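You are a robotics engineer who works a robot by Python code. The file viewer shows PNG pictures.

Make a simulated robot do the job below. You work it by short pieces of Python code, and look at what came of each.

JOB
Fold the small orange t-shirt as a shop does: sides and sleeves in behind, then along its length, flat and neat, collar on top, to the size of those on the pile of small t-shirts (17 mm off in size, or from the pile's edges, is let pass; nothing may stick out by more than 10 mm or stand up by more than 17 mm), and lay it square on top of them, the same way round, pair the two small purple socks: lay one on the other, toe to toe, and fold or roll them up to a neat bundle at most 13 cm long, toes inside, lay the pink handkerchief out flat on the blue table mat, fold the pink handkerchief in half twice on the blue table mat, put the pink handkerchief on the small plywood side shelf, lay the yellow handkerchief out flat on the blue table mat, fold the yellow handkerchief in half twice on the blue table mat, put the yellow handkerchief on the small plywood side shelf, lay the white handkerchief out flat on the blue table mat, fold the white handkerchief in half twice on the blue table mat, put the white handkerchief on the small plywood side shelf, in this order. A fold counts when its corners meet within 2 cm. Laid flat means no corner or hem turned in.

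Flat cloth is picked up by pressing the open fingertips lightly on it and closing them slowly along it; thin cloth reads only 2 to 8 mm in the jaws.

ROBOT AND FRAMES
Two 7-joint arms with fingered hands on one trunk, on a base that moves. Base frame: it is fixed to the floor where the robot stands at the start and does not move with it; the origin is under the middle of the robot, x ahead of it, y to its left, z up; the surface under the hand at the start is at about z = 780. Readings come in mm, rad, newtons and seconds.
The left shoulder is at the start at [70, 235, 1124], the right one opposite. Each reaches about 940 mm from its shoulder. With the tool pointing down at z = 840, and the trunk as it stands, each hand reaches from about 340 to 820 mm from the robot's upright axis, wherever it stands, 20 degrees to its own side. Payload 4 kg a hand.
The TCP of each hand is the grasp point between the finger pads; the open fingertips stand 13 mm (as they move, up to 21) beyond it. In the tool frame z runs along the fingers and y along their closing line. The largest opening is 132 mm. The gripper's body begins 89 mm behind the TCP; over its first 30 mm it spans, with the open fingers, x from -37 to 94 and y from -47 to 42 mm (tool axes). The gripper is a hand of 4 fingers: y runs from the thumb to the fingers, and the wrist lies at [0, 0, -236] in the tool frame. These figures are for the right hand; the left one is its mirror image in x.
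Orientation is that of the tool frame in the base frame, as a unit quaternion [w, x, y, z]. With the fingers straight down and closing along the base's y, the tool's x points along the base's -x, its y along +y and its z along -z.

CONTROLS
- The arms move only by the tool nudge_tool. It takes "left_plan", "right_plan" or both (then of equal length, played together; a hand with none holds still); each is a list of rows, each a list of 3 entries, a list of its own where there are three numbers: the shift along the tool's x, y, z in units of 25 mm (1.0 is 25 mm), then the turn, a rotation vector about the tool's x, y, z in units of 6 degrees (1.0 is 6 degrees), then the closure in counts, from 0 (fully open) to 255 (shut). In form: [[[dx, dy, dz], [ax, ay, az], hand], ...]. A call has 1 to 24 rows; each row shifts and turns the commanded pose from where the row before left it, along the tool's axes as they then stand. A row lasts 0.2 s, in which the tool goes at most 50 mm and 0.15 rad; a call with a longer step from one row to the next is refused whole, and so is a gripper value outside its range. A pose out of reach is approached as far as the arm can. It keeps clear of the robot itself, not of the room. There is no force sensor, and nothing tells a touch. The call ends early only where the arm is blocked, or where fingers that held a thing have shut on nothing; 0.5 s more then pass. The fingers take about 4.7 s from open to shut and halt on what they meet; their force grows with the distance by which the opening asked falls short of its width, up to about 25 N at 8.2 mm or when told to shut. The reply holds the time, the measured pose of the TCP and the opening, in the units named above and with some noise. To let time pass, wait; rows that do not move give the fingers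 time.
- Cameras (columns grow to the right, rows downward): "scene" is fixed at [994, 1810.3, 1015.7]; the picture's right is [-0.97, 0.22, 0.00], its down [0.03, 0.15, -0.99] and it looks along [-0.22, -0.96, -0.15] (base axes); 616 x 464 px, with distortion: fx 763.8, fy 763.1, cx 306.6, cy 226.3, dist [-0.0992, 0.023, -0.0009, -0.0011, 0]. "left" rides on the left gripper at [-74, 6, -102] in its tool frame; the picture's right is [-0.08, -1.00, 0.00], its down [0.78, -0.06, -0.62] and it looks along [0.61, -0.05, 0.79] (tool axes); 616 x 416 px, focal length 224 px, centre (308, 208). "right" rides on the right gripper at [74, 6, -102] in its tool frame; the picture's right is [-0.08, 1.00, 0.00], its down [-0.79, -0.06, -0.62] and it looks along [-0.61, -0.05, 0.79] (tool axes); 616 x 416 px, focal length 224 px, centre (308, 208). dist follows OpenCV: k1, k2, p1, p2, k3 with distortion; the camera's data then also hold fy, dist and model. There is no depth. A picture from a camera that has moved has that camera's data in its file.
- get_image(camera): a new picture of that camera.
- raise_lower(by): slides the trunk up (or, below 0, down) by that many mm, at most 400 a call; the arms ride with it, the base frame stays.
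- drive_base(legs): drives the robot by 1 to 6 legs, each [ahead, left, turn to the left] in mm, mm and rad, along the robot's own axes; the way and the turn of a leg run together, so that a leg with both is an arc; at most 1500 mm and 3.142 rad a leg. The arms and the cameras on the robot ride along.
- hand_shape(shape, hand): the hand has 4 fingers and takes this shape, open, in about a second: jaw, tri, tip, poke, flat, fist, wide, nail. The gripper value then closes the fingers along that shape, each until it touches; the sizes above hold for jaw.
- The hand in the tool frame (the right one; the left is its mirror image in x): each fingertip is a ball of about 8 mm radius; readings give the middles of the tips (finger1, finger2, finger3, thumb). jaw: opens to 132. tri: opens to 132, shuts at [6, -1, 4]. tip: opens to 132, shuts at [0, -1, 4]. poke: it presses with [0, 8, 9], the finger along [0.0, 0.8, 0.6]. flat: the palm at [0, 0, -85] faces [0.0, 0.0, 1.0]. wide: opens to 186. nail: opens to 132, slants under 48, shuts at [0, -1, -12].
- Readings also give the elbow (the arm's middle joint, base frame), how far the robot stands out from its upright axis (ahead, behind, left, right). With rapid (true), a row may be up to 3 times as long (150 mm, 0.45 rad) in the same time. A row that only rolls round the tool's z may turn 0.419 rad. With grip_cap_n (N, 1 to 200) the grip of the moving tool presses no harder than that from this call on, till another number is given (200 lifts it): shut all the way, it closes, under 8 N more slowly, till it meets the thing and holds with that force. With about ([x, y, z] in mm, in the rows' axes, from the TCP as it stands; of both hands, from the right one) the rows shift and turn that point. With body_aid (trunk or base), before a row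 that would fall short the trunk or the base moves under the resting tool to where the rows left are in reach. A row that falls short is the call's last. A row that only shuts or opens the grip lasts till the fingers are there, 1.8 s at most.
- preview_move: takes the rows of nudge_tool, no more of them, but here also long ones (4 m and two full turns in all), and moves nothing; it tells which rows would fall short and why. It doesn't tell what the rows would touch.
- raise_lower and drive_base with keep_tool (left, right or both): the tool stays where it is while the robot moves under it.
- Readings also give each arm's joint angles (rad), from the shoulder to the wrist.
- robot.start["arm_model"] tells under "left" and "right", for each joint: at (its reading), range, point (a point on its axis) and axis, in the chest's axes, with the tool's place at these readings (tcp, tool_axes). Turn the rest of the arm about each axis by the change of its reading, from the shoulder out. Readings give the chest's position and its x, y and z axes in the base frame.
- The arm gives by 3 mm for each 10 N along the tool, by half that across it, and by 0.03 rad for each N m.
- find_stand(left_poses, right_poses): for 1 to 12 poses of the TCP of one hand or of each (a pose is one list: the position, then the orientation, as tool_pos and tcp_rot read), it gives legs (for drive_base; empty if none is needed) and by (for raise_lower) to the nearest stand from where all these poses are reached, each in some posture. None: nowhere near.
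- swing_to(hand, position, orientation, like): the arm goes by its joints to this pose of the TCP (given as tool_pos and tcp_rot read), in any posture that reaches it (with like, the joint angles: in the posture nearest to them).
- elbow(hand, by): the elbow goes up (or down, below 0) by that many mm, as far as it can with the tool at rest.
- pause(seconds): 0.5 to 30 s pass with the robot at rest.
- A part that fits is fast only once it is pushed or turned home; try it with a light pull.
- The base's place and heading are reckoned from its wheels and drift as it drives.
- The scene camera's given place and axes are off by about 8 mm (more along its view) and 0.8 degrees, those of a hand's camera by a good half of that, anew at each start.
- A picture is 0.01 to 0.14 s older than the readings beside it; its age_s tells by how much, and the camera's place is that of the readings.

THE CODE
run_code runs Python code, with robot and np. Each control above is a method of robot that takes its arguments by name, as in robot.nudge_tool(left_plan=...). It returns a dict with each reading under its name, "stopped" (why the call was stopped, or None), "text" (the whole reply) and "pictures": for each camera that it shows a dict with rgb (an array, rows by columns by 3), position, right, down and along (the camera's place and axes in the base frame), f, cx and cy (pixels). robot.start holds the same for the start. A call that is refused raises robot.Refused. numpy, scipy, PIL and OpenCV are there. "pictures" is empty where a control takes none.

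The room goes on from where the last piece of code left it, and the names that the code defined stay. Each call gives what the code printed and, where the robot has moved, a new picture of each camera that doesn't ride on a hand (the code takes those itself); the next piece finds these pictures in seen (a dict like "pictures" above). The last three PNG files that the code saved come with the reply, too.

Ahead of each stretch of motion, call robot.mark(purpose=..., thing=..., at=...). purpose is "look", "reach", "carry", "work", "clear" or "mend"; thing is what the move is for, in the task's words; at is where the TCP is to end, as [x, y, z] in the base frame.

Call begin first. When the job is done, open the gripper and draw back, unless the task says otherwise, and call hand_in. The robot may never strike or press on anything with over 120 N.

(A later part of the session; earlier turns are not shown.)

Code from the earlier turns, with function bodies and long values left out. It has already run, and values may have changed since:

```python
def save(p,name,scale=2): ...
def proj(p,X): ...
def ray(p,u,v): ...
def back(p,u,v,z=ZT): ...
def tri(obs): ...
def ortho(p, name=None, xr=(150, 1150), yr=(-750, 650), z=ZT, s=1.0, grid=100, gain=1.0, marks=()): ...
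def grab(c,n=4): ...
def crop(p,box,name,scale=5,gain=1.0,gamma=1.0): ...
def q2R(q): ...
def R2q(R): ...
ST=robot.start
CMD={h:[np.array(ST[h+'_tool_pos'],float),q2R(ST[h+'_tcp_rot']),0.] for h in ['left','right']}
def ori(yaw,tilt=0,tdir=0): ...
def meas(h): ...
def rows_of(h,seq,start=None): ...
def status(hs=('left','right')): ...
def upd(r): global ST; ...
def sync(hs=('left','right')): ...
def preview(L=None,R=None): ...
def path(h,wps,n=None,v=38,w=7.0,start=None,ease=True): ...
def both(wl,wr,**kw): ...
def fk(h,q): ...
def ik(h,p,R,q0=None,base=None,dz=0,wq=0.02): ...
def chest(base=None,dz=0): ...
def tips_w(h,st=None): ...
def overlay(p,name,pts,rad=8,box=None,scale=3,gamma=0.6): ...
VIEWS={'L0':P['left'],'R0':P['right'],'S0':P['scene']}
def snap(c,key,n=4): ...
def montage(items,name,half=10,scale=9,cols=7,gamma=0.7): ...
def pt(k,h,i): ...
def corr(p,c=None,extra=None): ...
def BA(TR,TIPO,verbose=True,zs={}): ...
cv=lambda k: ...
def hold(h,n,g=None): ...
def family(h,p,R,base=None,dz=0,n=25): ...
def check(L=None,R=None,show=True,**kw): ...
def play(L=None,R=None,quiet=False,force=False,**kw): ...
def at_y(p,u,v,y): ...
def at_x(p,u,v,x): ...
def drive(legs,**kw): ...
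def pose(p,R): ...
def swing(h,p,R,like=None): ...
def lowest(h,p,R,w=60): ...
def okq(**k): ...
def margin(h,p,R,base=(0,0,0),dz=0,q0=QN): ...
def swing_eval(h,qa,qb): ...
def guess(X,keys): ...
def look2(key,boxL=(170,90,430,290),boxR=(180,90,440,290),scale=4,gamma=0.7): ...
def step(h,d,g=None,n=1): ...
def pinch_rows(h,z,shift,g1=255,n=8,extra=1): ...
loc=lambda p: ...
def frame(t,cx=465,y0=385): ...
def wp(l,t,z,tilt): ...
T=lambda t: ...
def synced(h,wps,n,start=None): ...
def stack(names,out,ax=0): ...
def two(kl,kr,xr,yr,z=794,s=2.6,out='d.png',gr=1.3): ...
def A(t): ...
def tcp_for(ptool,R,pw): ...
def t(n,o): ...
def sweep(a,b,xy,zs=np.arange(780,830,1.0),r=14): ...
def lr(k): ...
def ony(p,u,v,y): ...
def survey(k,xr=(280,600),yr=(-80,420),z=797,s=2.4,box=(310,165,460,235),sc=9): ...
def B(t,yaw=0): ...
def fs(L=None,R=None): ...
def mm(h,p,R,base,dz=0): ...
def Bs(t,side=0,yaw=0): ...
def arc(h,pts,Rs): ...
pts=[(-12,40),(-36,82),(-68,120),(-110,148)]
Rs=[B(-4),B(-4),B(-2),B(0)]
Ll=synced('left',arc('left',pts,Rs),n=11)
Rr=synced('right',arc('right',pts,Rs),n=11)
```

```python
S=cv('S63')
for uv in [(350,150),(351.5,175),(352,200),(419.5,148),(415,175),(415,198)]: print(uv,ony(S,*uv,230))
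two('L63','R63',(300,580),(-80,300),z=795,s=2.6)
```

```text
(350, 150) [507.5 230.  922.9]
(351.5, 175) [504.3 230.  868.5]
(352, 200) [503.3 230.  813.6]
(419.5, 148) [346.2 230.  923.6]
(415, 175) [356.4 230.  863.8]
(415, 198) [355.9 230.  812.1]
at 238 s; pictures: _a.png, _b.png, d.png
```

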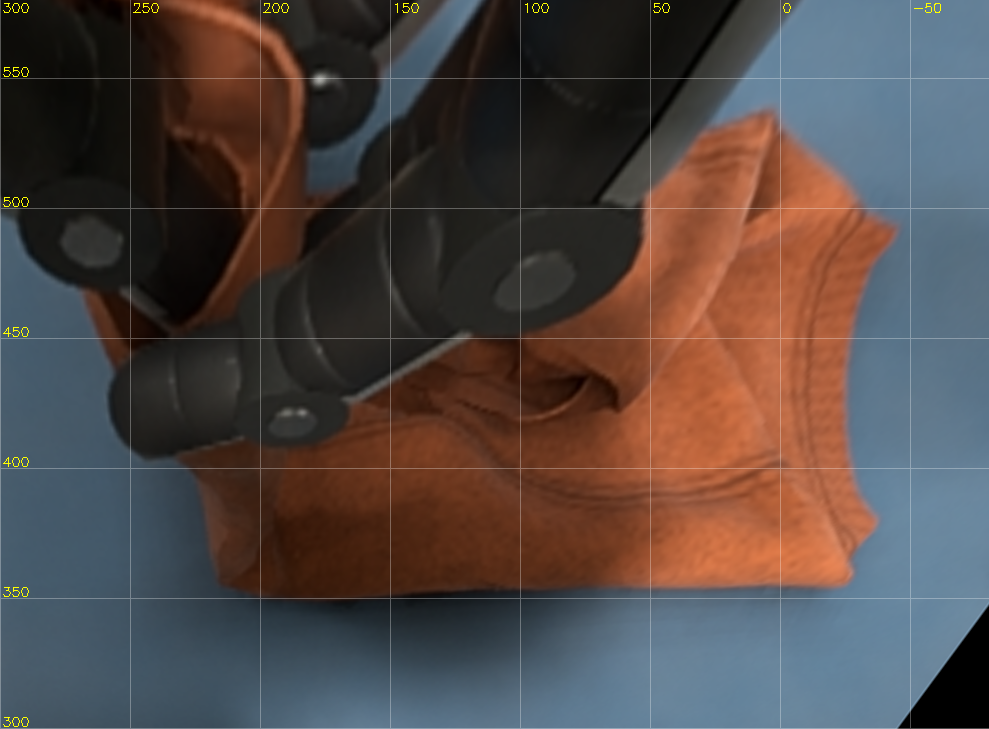

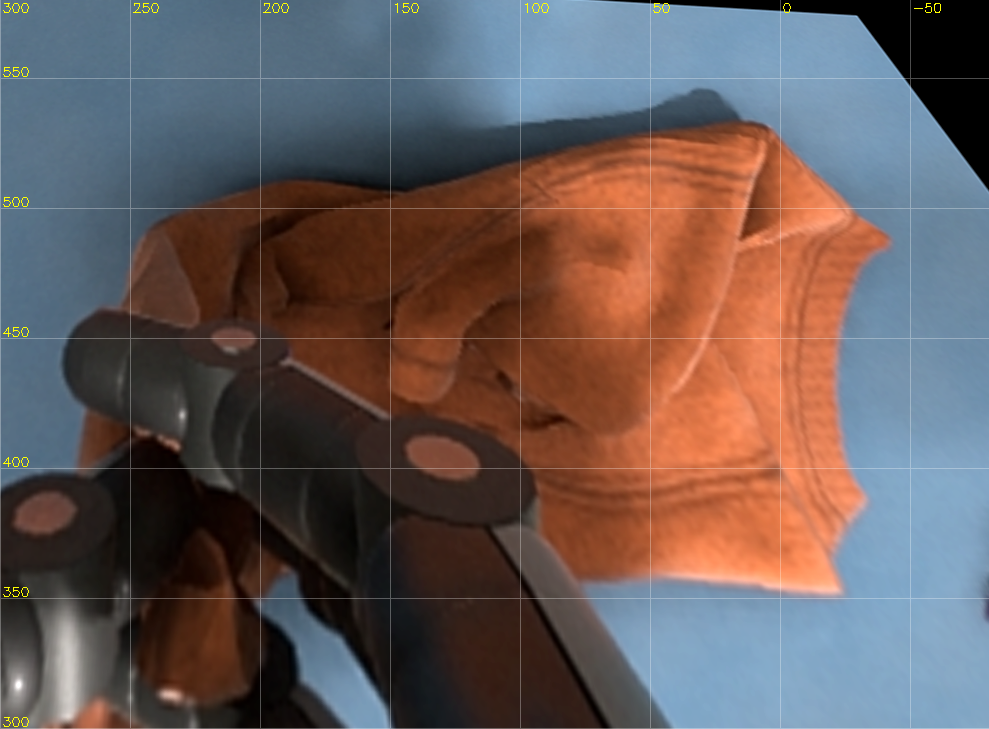

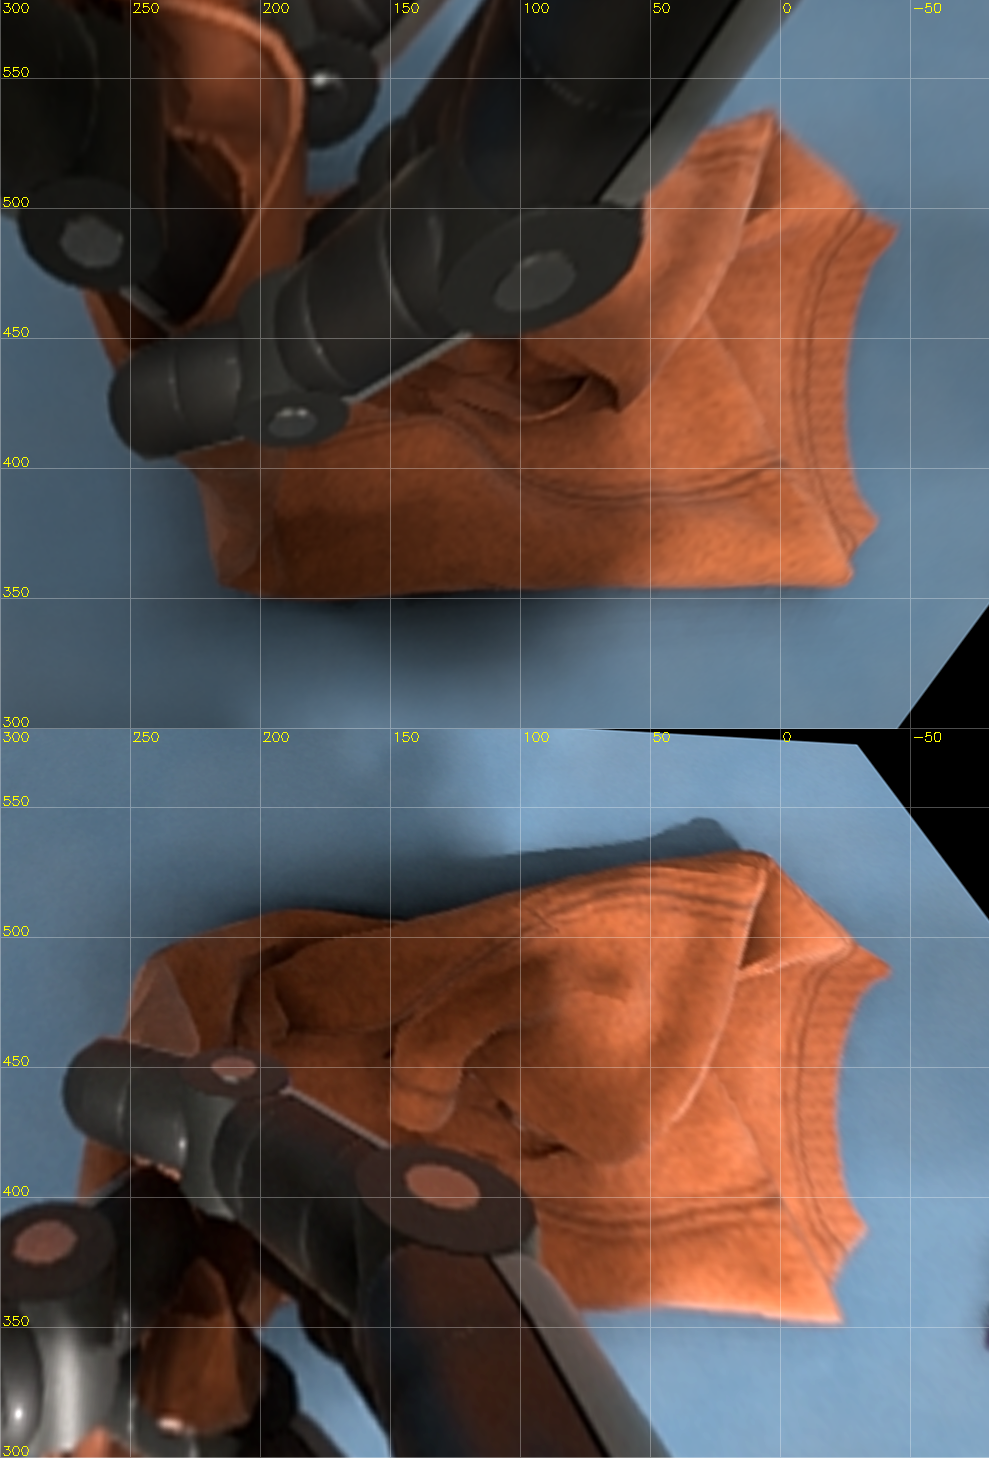

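```python
robot.mark(purpose='work',thing='small orange t-shirt (fold along its length)',at=[502,89,945])
def leg(dx,dy,dth=0):
    th=ST['robot x, y, heading'][2]; c,s=np.cos(th),np.sin(th); return [dx*c+dy*s,-dx*s+dy*c,dth]
keepg={h:CMD[h][2] for h in CMD}
drive([leg(9,-150)])
print(CMD['left'][2],CMD['right'][2])
snap('left','L64',n=4); snap('right','R64',n=4); snap('scene','S64',n=8)
lr('64'); crop(VIEWS['S64'],(300,110,460,235),'s.png',scale=7,gamma=0.6)
for t_ in (10,20,25,30):
    Ll=path('left',[((378,25,905),B(t_*.5),255),((382,-8,850),B(t_),255),((382,-45,850),B(0),170)],n=16)
    Rr=path('right',[((504,38,905),B(t_*.5),255),((508,4,850),B(t_),255),((508,-35,850),B(0),170)],n=16)
    print(t_,okq(L=Ll,R=Rr))
```

```text
['robot x, y, heading: [8.9, -53.9, 0.277]', 'stands out: [610.0, 290.0, 360.0, 330.0]']
left pos [377.1  72.  944.9] err [0. 0. 0.] rot err deg [0. 0. 0.] w 0.0 g 255 
   q [2.11, 0.237, -1.885, 2.173, -1.134, 0.321, 1.646] elbow [287.8, 325.9, 1363.0] 
   tips [[-22.6, -6.2, -0.8], [-0.5, 15.9, 8.4], [23.3, -0.1, 2.5], [0.3, -0.4, -0.1]]
right pos [502.6  83.7 944.4] err [0. 0. 0.] rot err deg [0. 0. 0.] w 0.0 g 255 
   q [2.002, 0.166, -1.916, 1.698, -1.25, 0.37, -1.349] elbow [455.9, -200.2, 1330.1] 
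   tips [[23.1, -5.4, -0.4], [-0.2, 16.7, 7.9], [-22.4, -2.6, 1.1], [-0.2, 0.8, -1.2]]
t 240.2 base [8.9, -53.9, 0.277] chest [24.7, -46.9, 1195.3] stopped None
255 255
10 True
20 True
25 False
30 False
at 240 s; pictures: scene, lr.png, s.png
```

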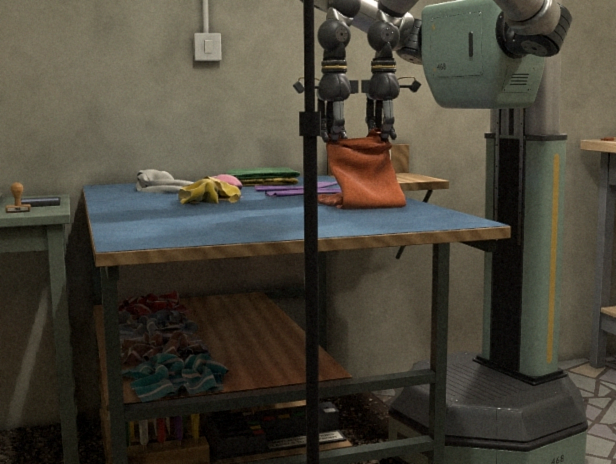

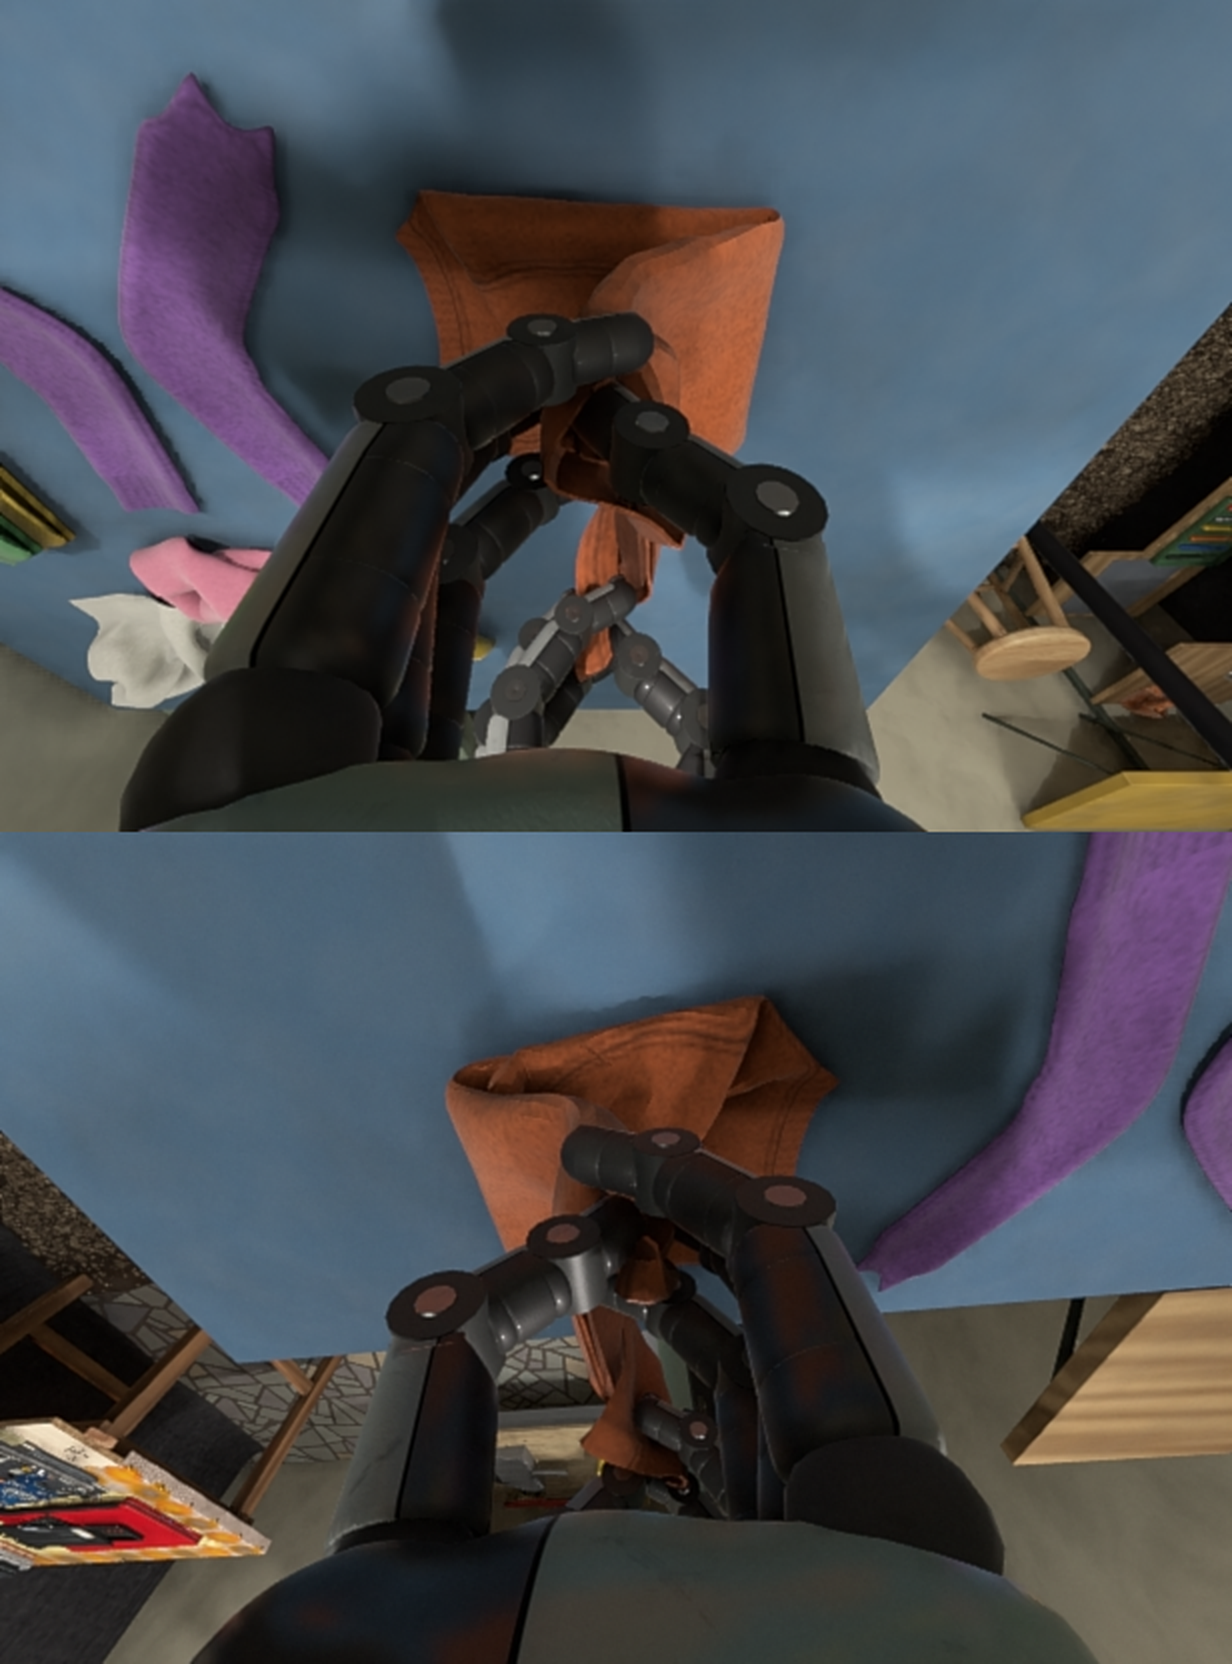

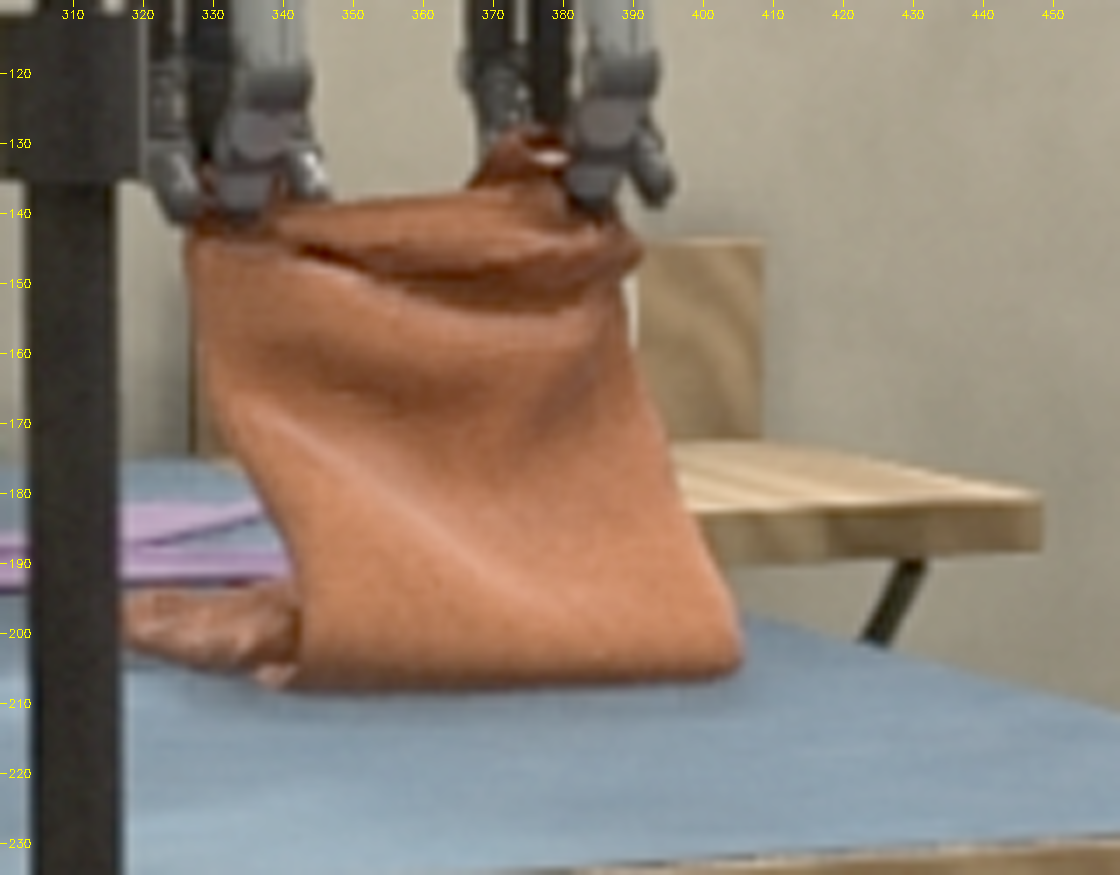

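```python
two('L64','R64',(300,580),(-130,250),z=797,s=2.8)
S,Lc,Rc=cv('S64'),cv('L64'),cv('R64')
print('near fold corner',tri([(S,405.5,202),(Lc,392,108)]))
print('far fold corner',back(Rc,223,128,800),back(Rc,223,128,810))
print('near neck',back(Lc,197.5,118,790),'near shoulder',back(Lc,210,96,803))
print('far neck',back(Rc,419,124,791),'far shoulder',back(Rc,381,83,797))
```

```text
near fold corner (array([353.6, 165.4, 795.1]), [array([-0., -0.]), array([ 0., -0.])])
far fold corner [499.2 178.7 800. ] [502.3 174.8 810. ]
near neck [379.3 -45.1 790. ] near shoulder [352.8 -21.8 803. ]
far neck [487.2 -43.3 791. ] far shoulder [532.9   7.7 797. ]
at 240 s; pictures: _a.png, _b.png, d.png
```

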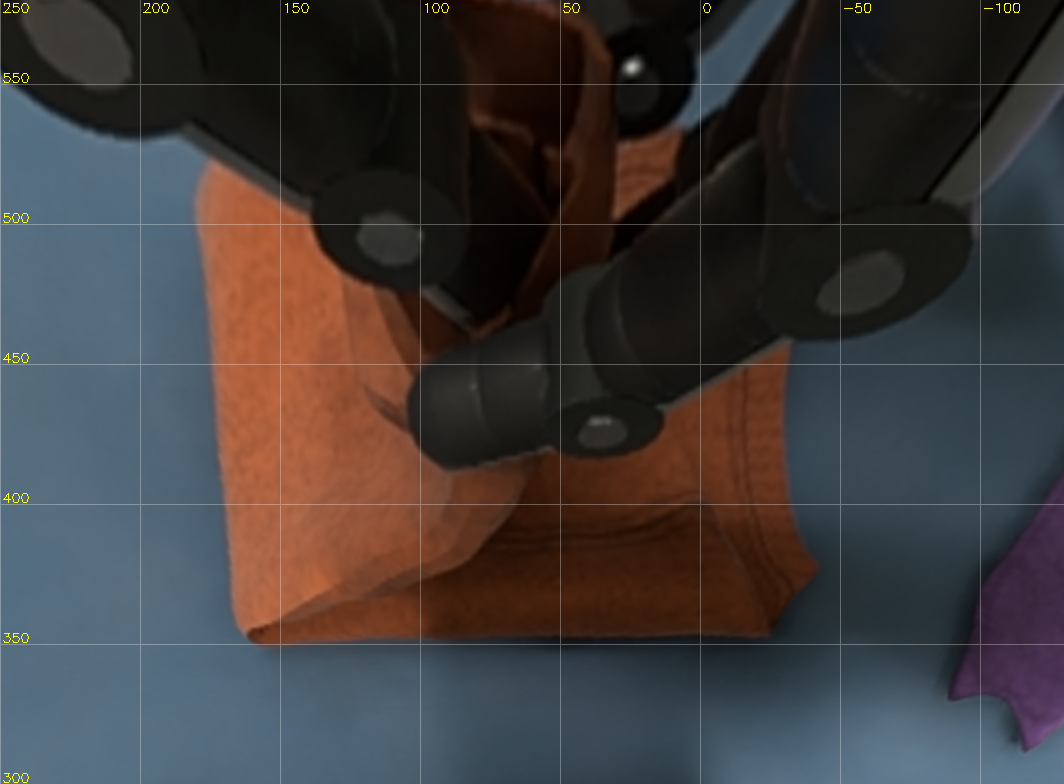

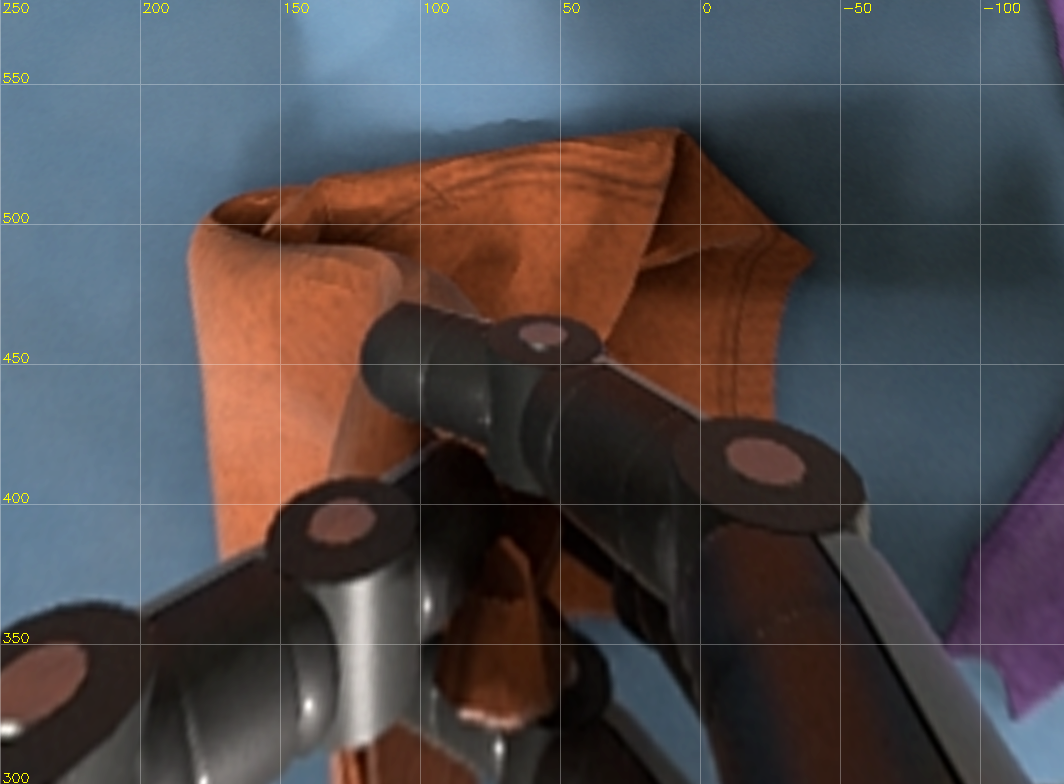

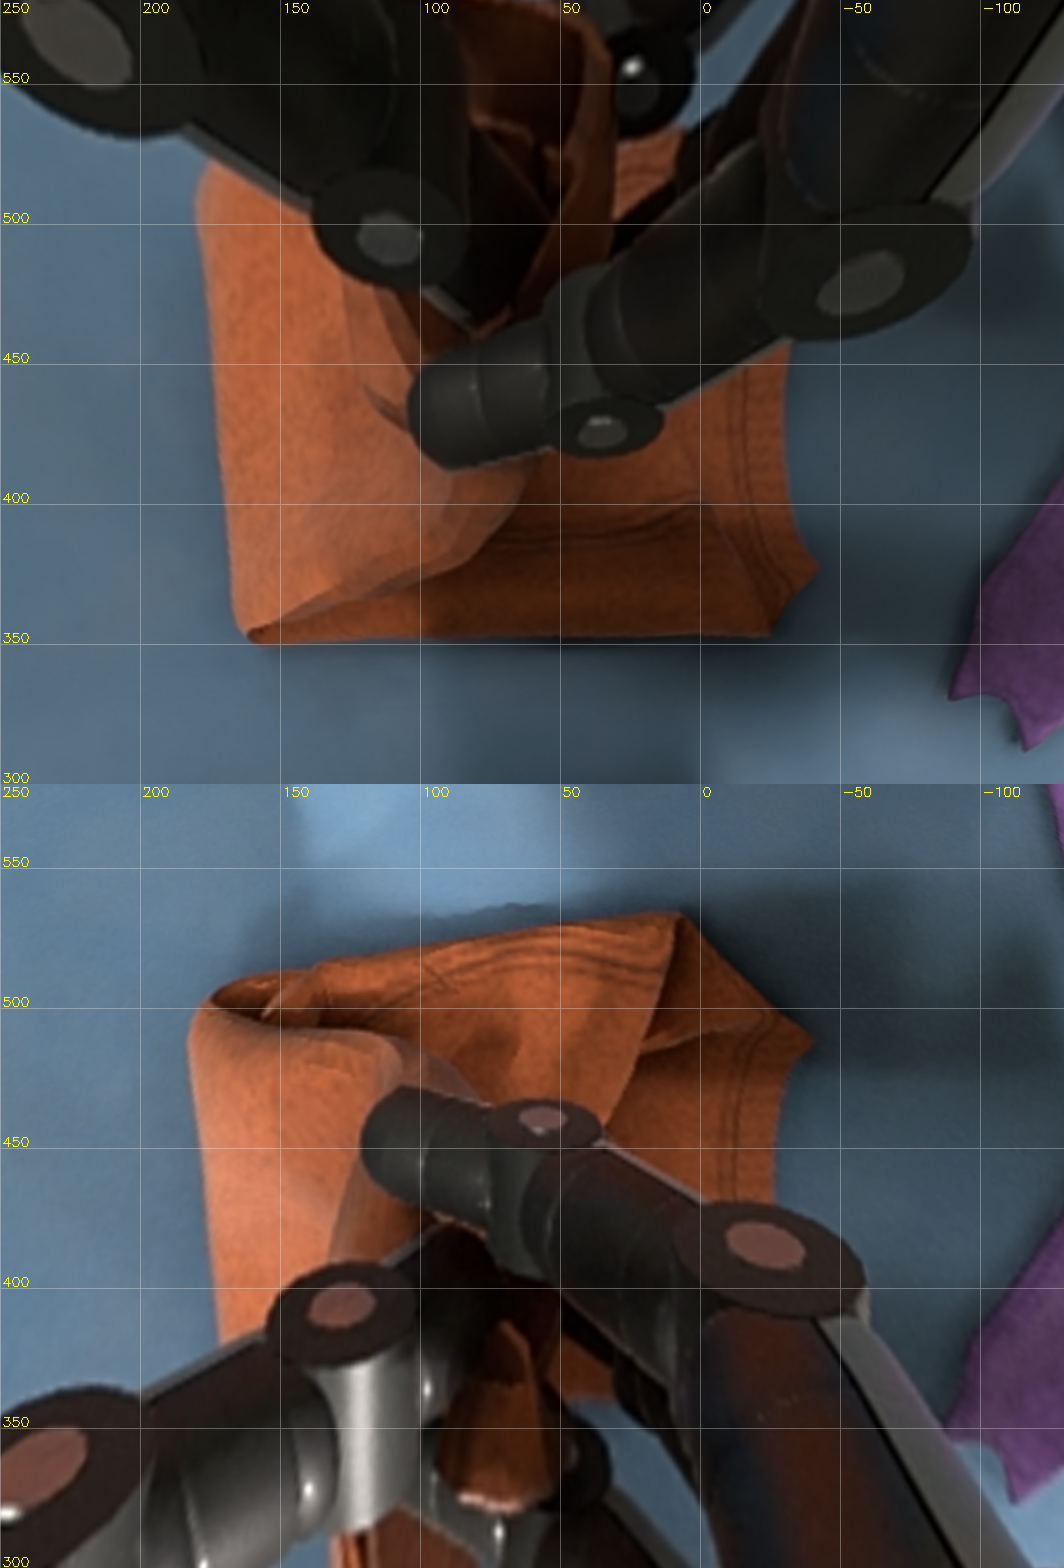

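```python
robot.mark(purpose='work',thing='small orange t-shirt (fold along its length)',at=[503,2,838])
Ll=synced('left',[((377,40,916),B(7),255),((378,14,880),B(14),255),((378,0,836),B(20),255)],n=9)
Rr=synced('right',[((503,48,917),B(7),255),((503,18,881),B(14),255),((504,2,838),B(20),255)],n=9)
play(L=Ll,R=Rr)
snap('left','L65',n=4); snap('right','R65',n=4); snap('scene','S65',n=8)
two('L65','R65',(300,580),(-130,250),z=800,s=2.4)
lr('65'); crop(VIEWS['S65'],(290,150,430,225),'s.png',scale=8,gamma=0.6)
```

```text
left pos [378.5   0.4 836.1] err [0.5 0.4 0.1] rot err deg [ 0.1 -0.2 -0. ] w 0.0 g 255 
   q [1.943, -0.379, -2.046, 1.775, -1.264, 0.297, 1.782] elbow [340.0, 126.0, 1295.0] 
   tips [[-22.6, -6.2, -0.8], [-0.5, 15.9, 8.4], [22.8, -1.0, 0.5], [0.3, -0.4, -0.1]]
right pos [504.3   1.9 838.8] err [ 0.3 -0.1  0.8] rot err deg [-0.1 -0.1 -0. ] w 0.0 g 255 
   q [1.759, 0.684, -2.005, 2.04, -0.874, -0.031, -1.555] elbow [467.1, -372.0, 1234.8] 
   tips [[23.0, -6.4, -0.7], [-0.2, 17.0, 7.6], [-23.0, -5.0, 1.4], [-0.2, 0.8, -1.2]]
t 243.0 base [8.9, -53.8, 0.277] chest [24.8, -48.5, 1195.5] stopped None
at 243 s; pictures: scene, d.png, lr.png, s.png
```

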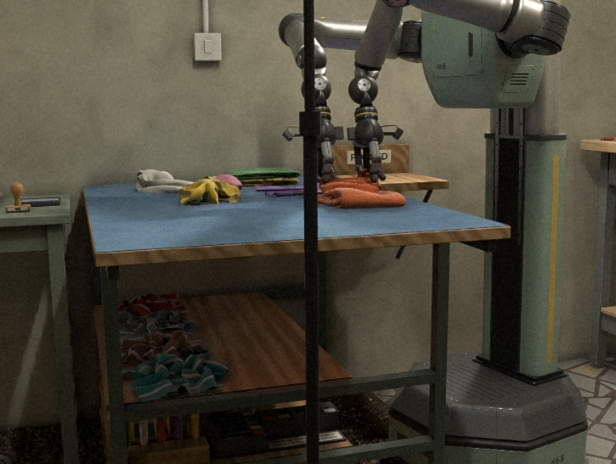

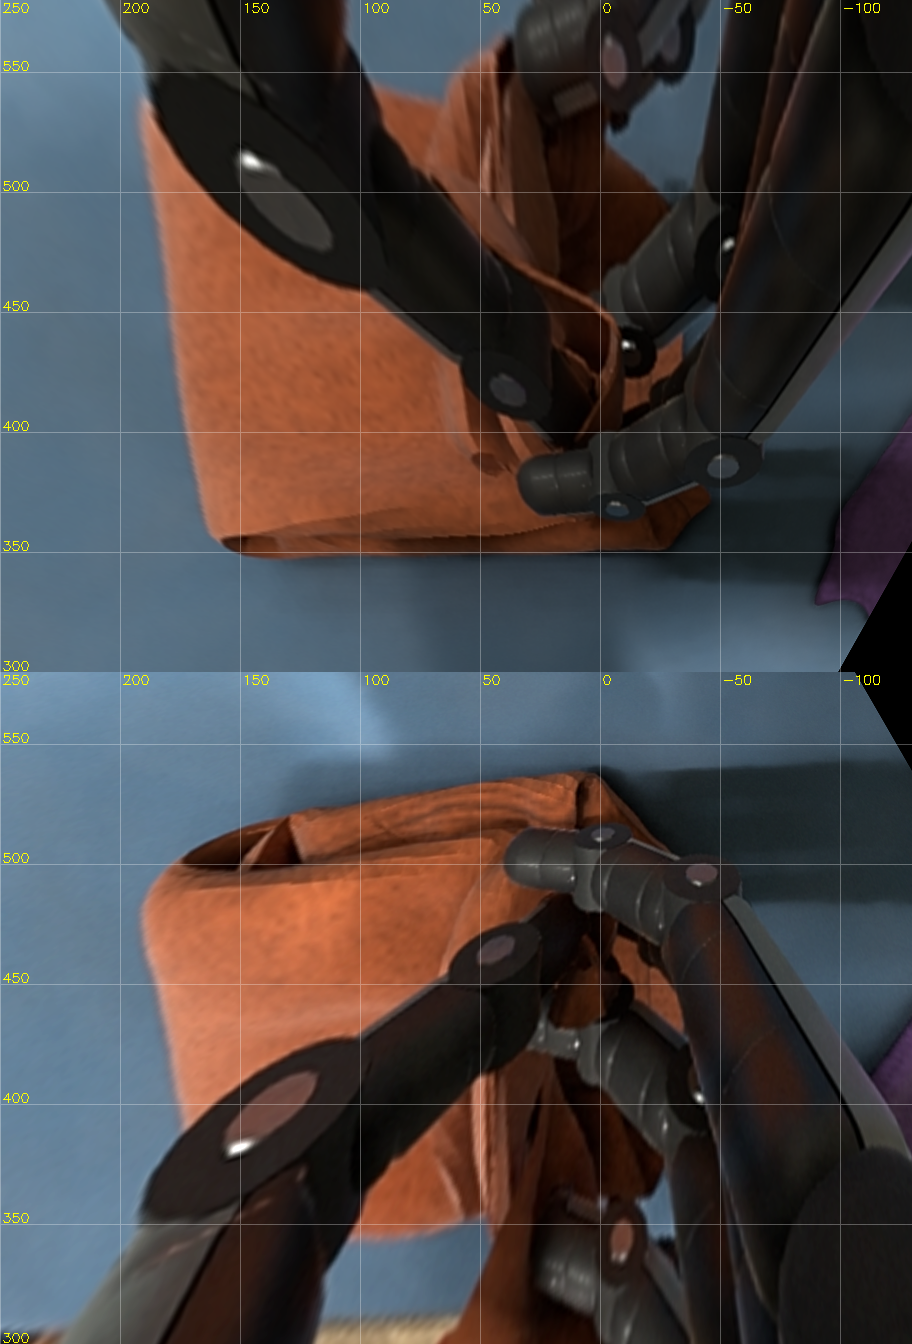

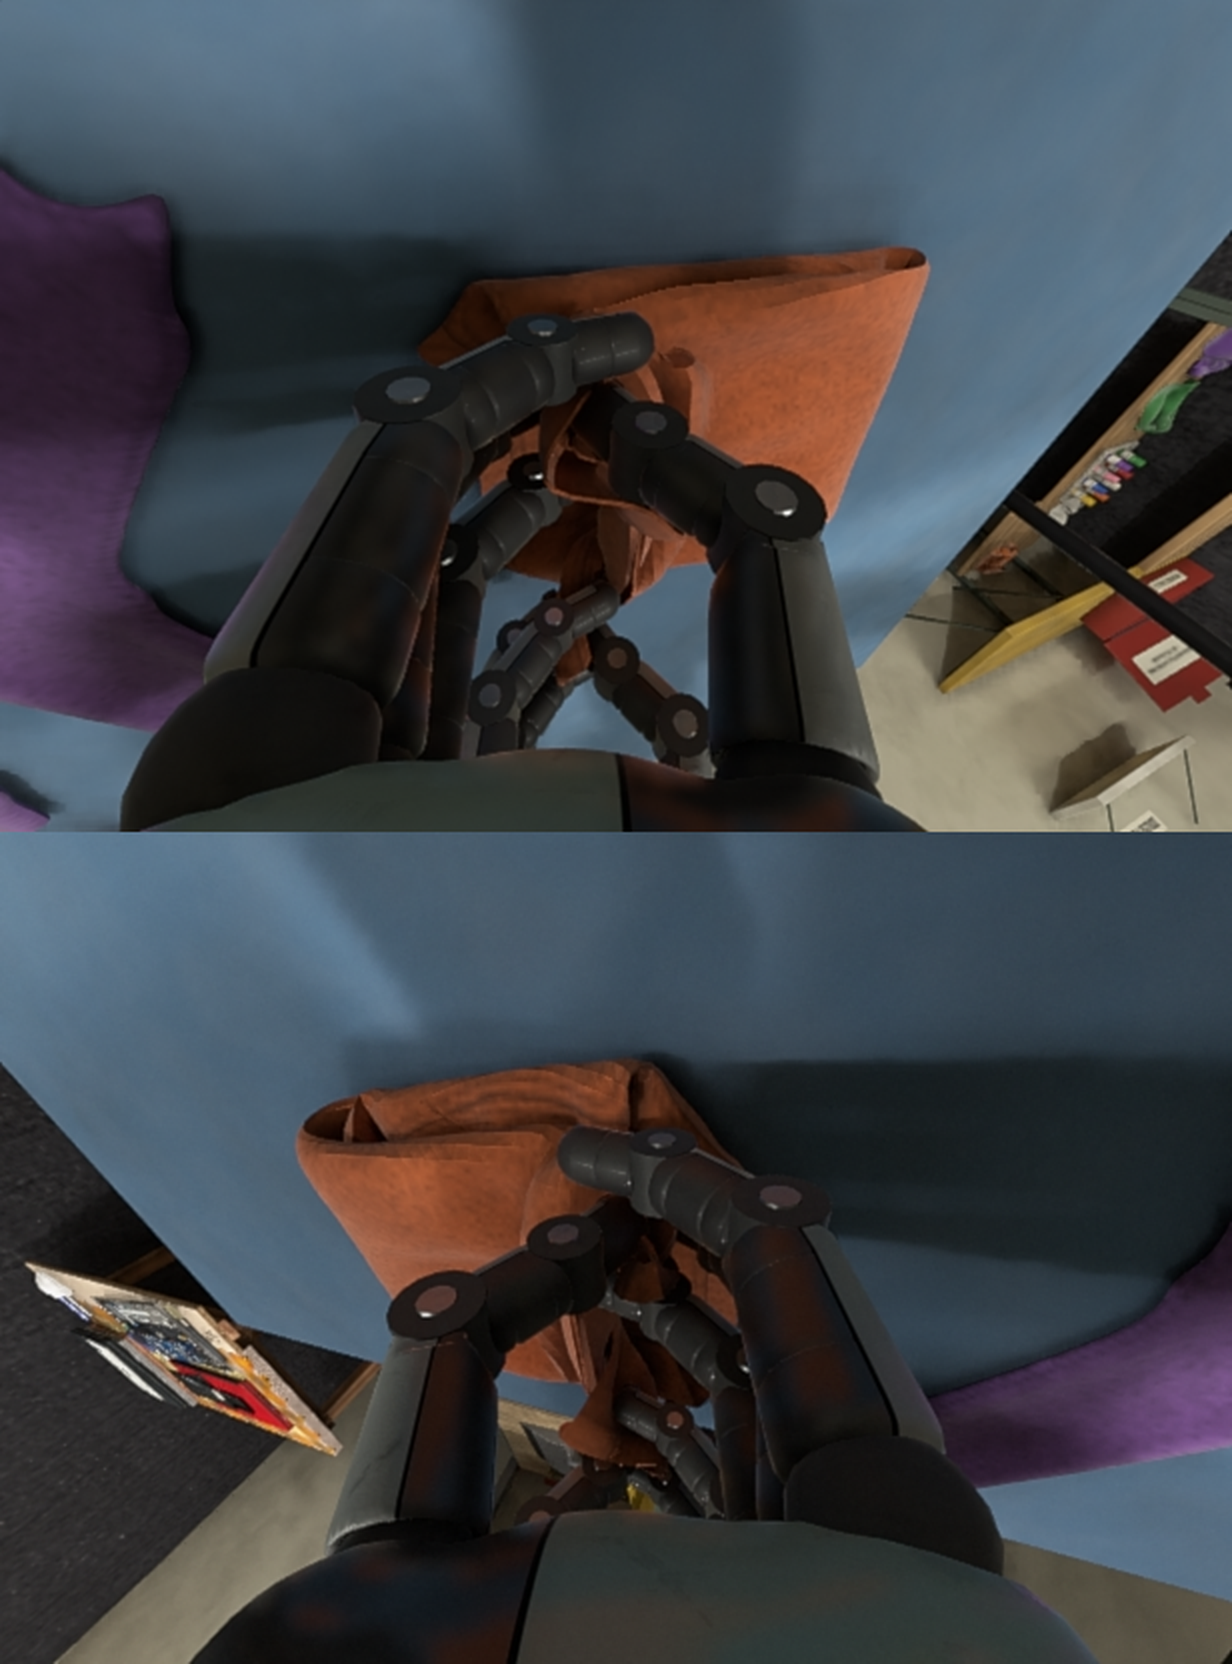

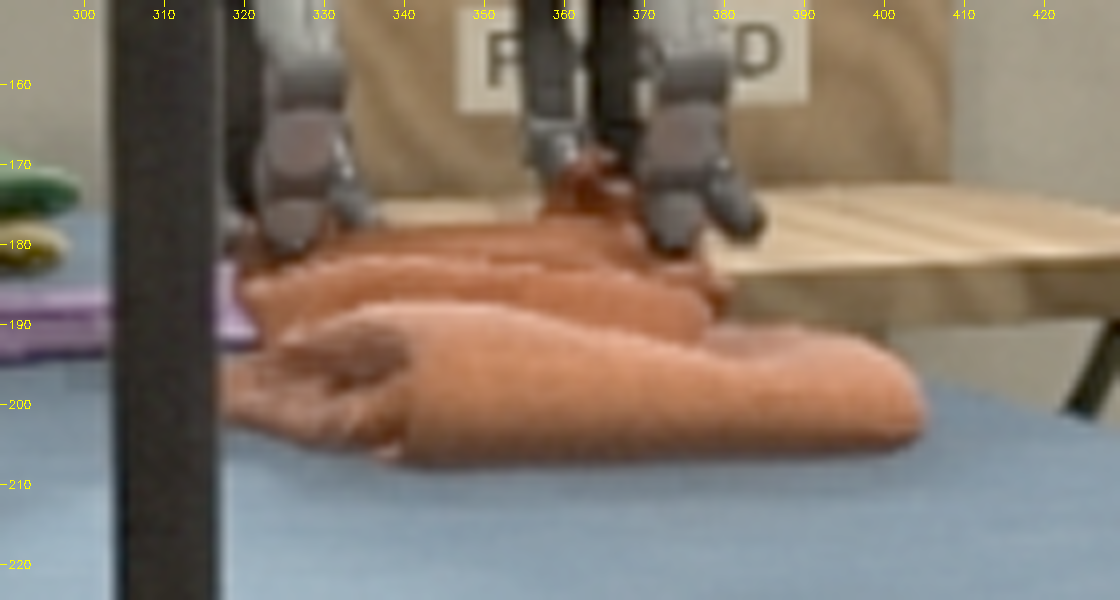

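```python
Ll,Rr=both([((380,-6,832),B(20),255)],[((508,-22,834),B(20),255)],n=4)
play(L=Ll,R=Rr)
snap('left','L66',n=4); snap('right','R66',n=4); snap('scene','S66',n=8)
two('L66','R66',(300,580),(-130,250),z=800,s=2.4)
crop(VIEWS['S66'],(290,150,430,225),'s.png',scale=8,gamma=0.6)
```

```text
left pos [381.   -4.8 832.2] err [1.  1.2 0.2] rot err deg [ 0.1 -0.2 -0. ] w 0.0 g 255 
   q [1.918, -0.386, -2.035, 1.745, -1.292, 0.286, 1.765] elbow [342.0, 124.0, 1285.9] 
   tips [[-22.6, -6.2, -0.8], [-0.5, 15.9, 8.4], [22.8, -1.0, 0.5], [0.3, -0.4, -0.1]]
right pos [508.8 -22.6 834.2] err [ 0.8 -0.6  0.2] rot err deg [ 0.  -0.   0.1] w 0.0 g 255 
   q [1.778, 0.747, -2.046, 2.059, -0.855, -0.021, -1.607] elbow [459.0, -393.9, 1235.1] 
   tips [[23.0, -6.4, -0.7], [-0.2, 17.0, 7.6], [-22.7, -4.9, 0.3], [-0.2, 0.8, -1.2]]
t 244.1 base [8.9, -53.8, 0.279] chest [25.1, -48.5, 1194.2] stopped None
at 244 s; pictures: scene, _b.png, d.png, s.png
```

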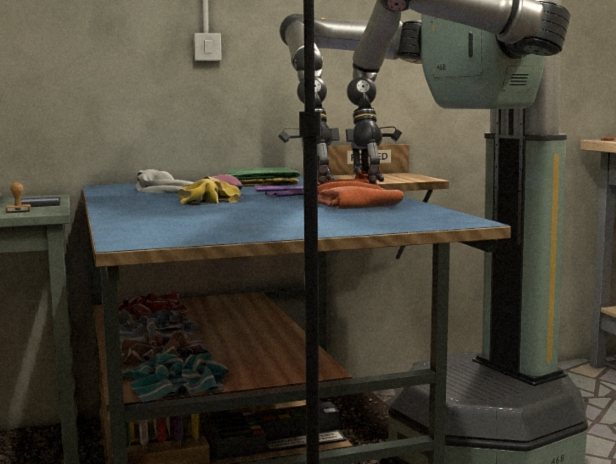

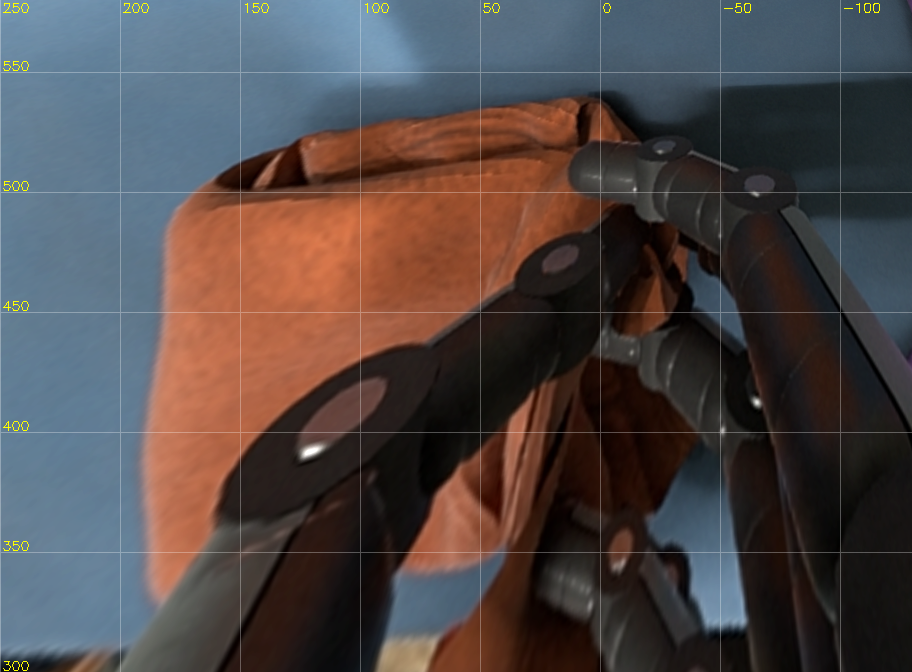

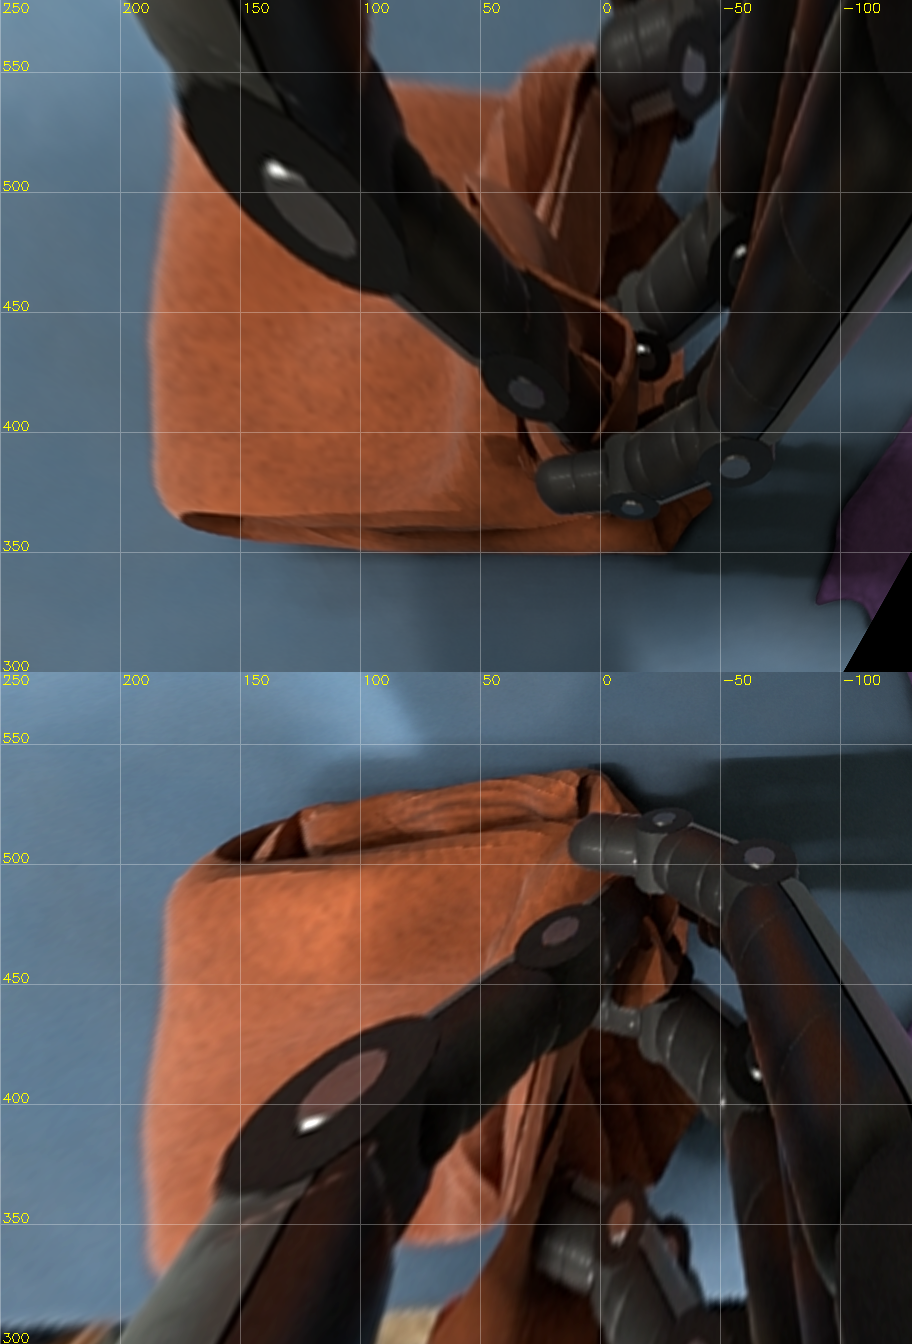

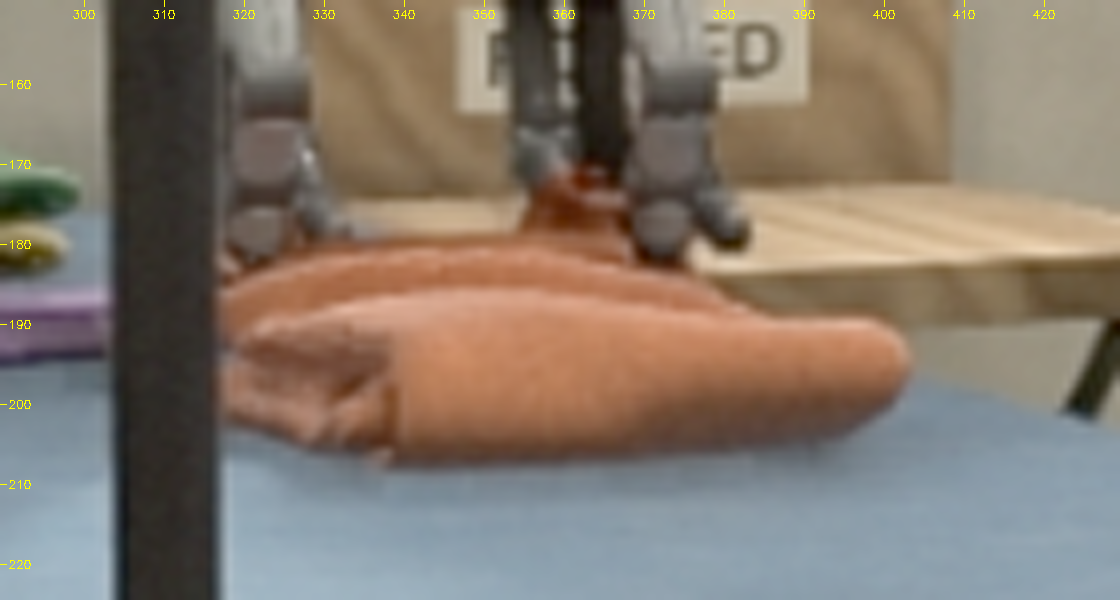

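```python
robot.mark(purpose='clear',thing='small orange t-shirt (let go of the hem)',at=[508,-62,830])
l1=path('left',[((382,4,831),B(2),170)],n=7,ease=False); r1=path('right',[((505,-10,832),B(2),170)],n=7,ease=False)
l2=path('left',[((382,-48,826),B(-4),170)],n=4,start=l1[-1],ease=False); r2=path('right',[((505,-62,828),B(-4),170)],n=4,start=r1[-1],ease=False)
l3=path('left',[((381,-45,865),B(-4),170),((378,40,895),B(0),150),((376,130,895),B(0),150)],n=10,start=l2[-1])
r3=path('right',[((505,-58,865),B(-4),170),((503,40,895),B(0),150),((500,130,895),B(0),150)],n=10,start=r2[-1])
play(L=l1+l2+l3,R=r1+r2+r3)
snap('left','L67',n=4); snap('right','R67',n=4); snap('scene','S67',n=8)
two('L67','R67',(300,580),(-130,250),z=805,s=2.4)
lr('67');crop(VIEWS['S67'],(290,150,430,225),'s.png',scale=8,gamma=0.6)
```

```text
left pos [376.9 130.2 894.9] err [ 0.9  0.2 -0.1] rot err deg [-0.2 -0.3 -0.1] w 53.5 g 150 
   q [2.026, 0.372, -2.012, 2.217, -1.108, 0.166, 1.518] elbow [280.0, 373.0, 1330.0] 
   tips [[-22.4, 35.6, 4.4], [-0.5, 35.2, 5.3], [23.8, 34.8, 6.1], [0.4, -35.2, 3.7]]
right pos [500.5 131.  895.9] err [0.5 1.  0.9] rot err deg [-0.1  0.1  0. ] w 53.9 g 150 
   q [1.881, 0.026, -1.93, 1.529, -1.232, 0.312, -1.367] elbow [456.9, -150.1, 1290.9] 
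   tips [[23.1, 34.6, 4.6], [-0.4, 35.1, 5.0], [-22.1, 34.5, 4.8], [0.5, -36.5, 3.1]]
t 249.8 base [8.9, -53.8, 0.279] chest [25.0, -46.4, 1196.0] stopped None
at 250 s; pictures: scene, d.png, lr.png, s.png
```

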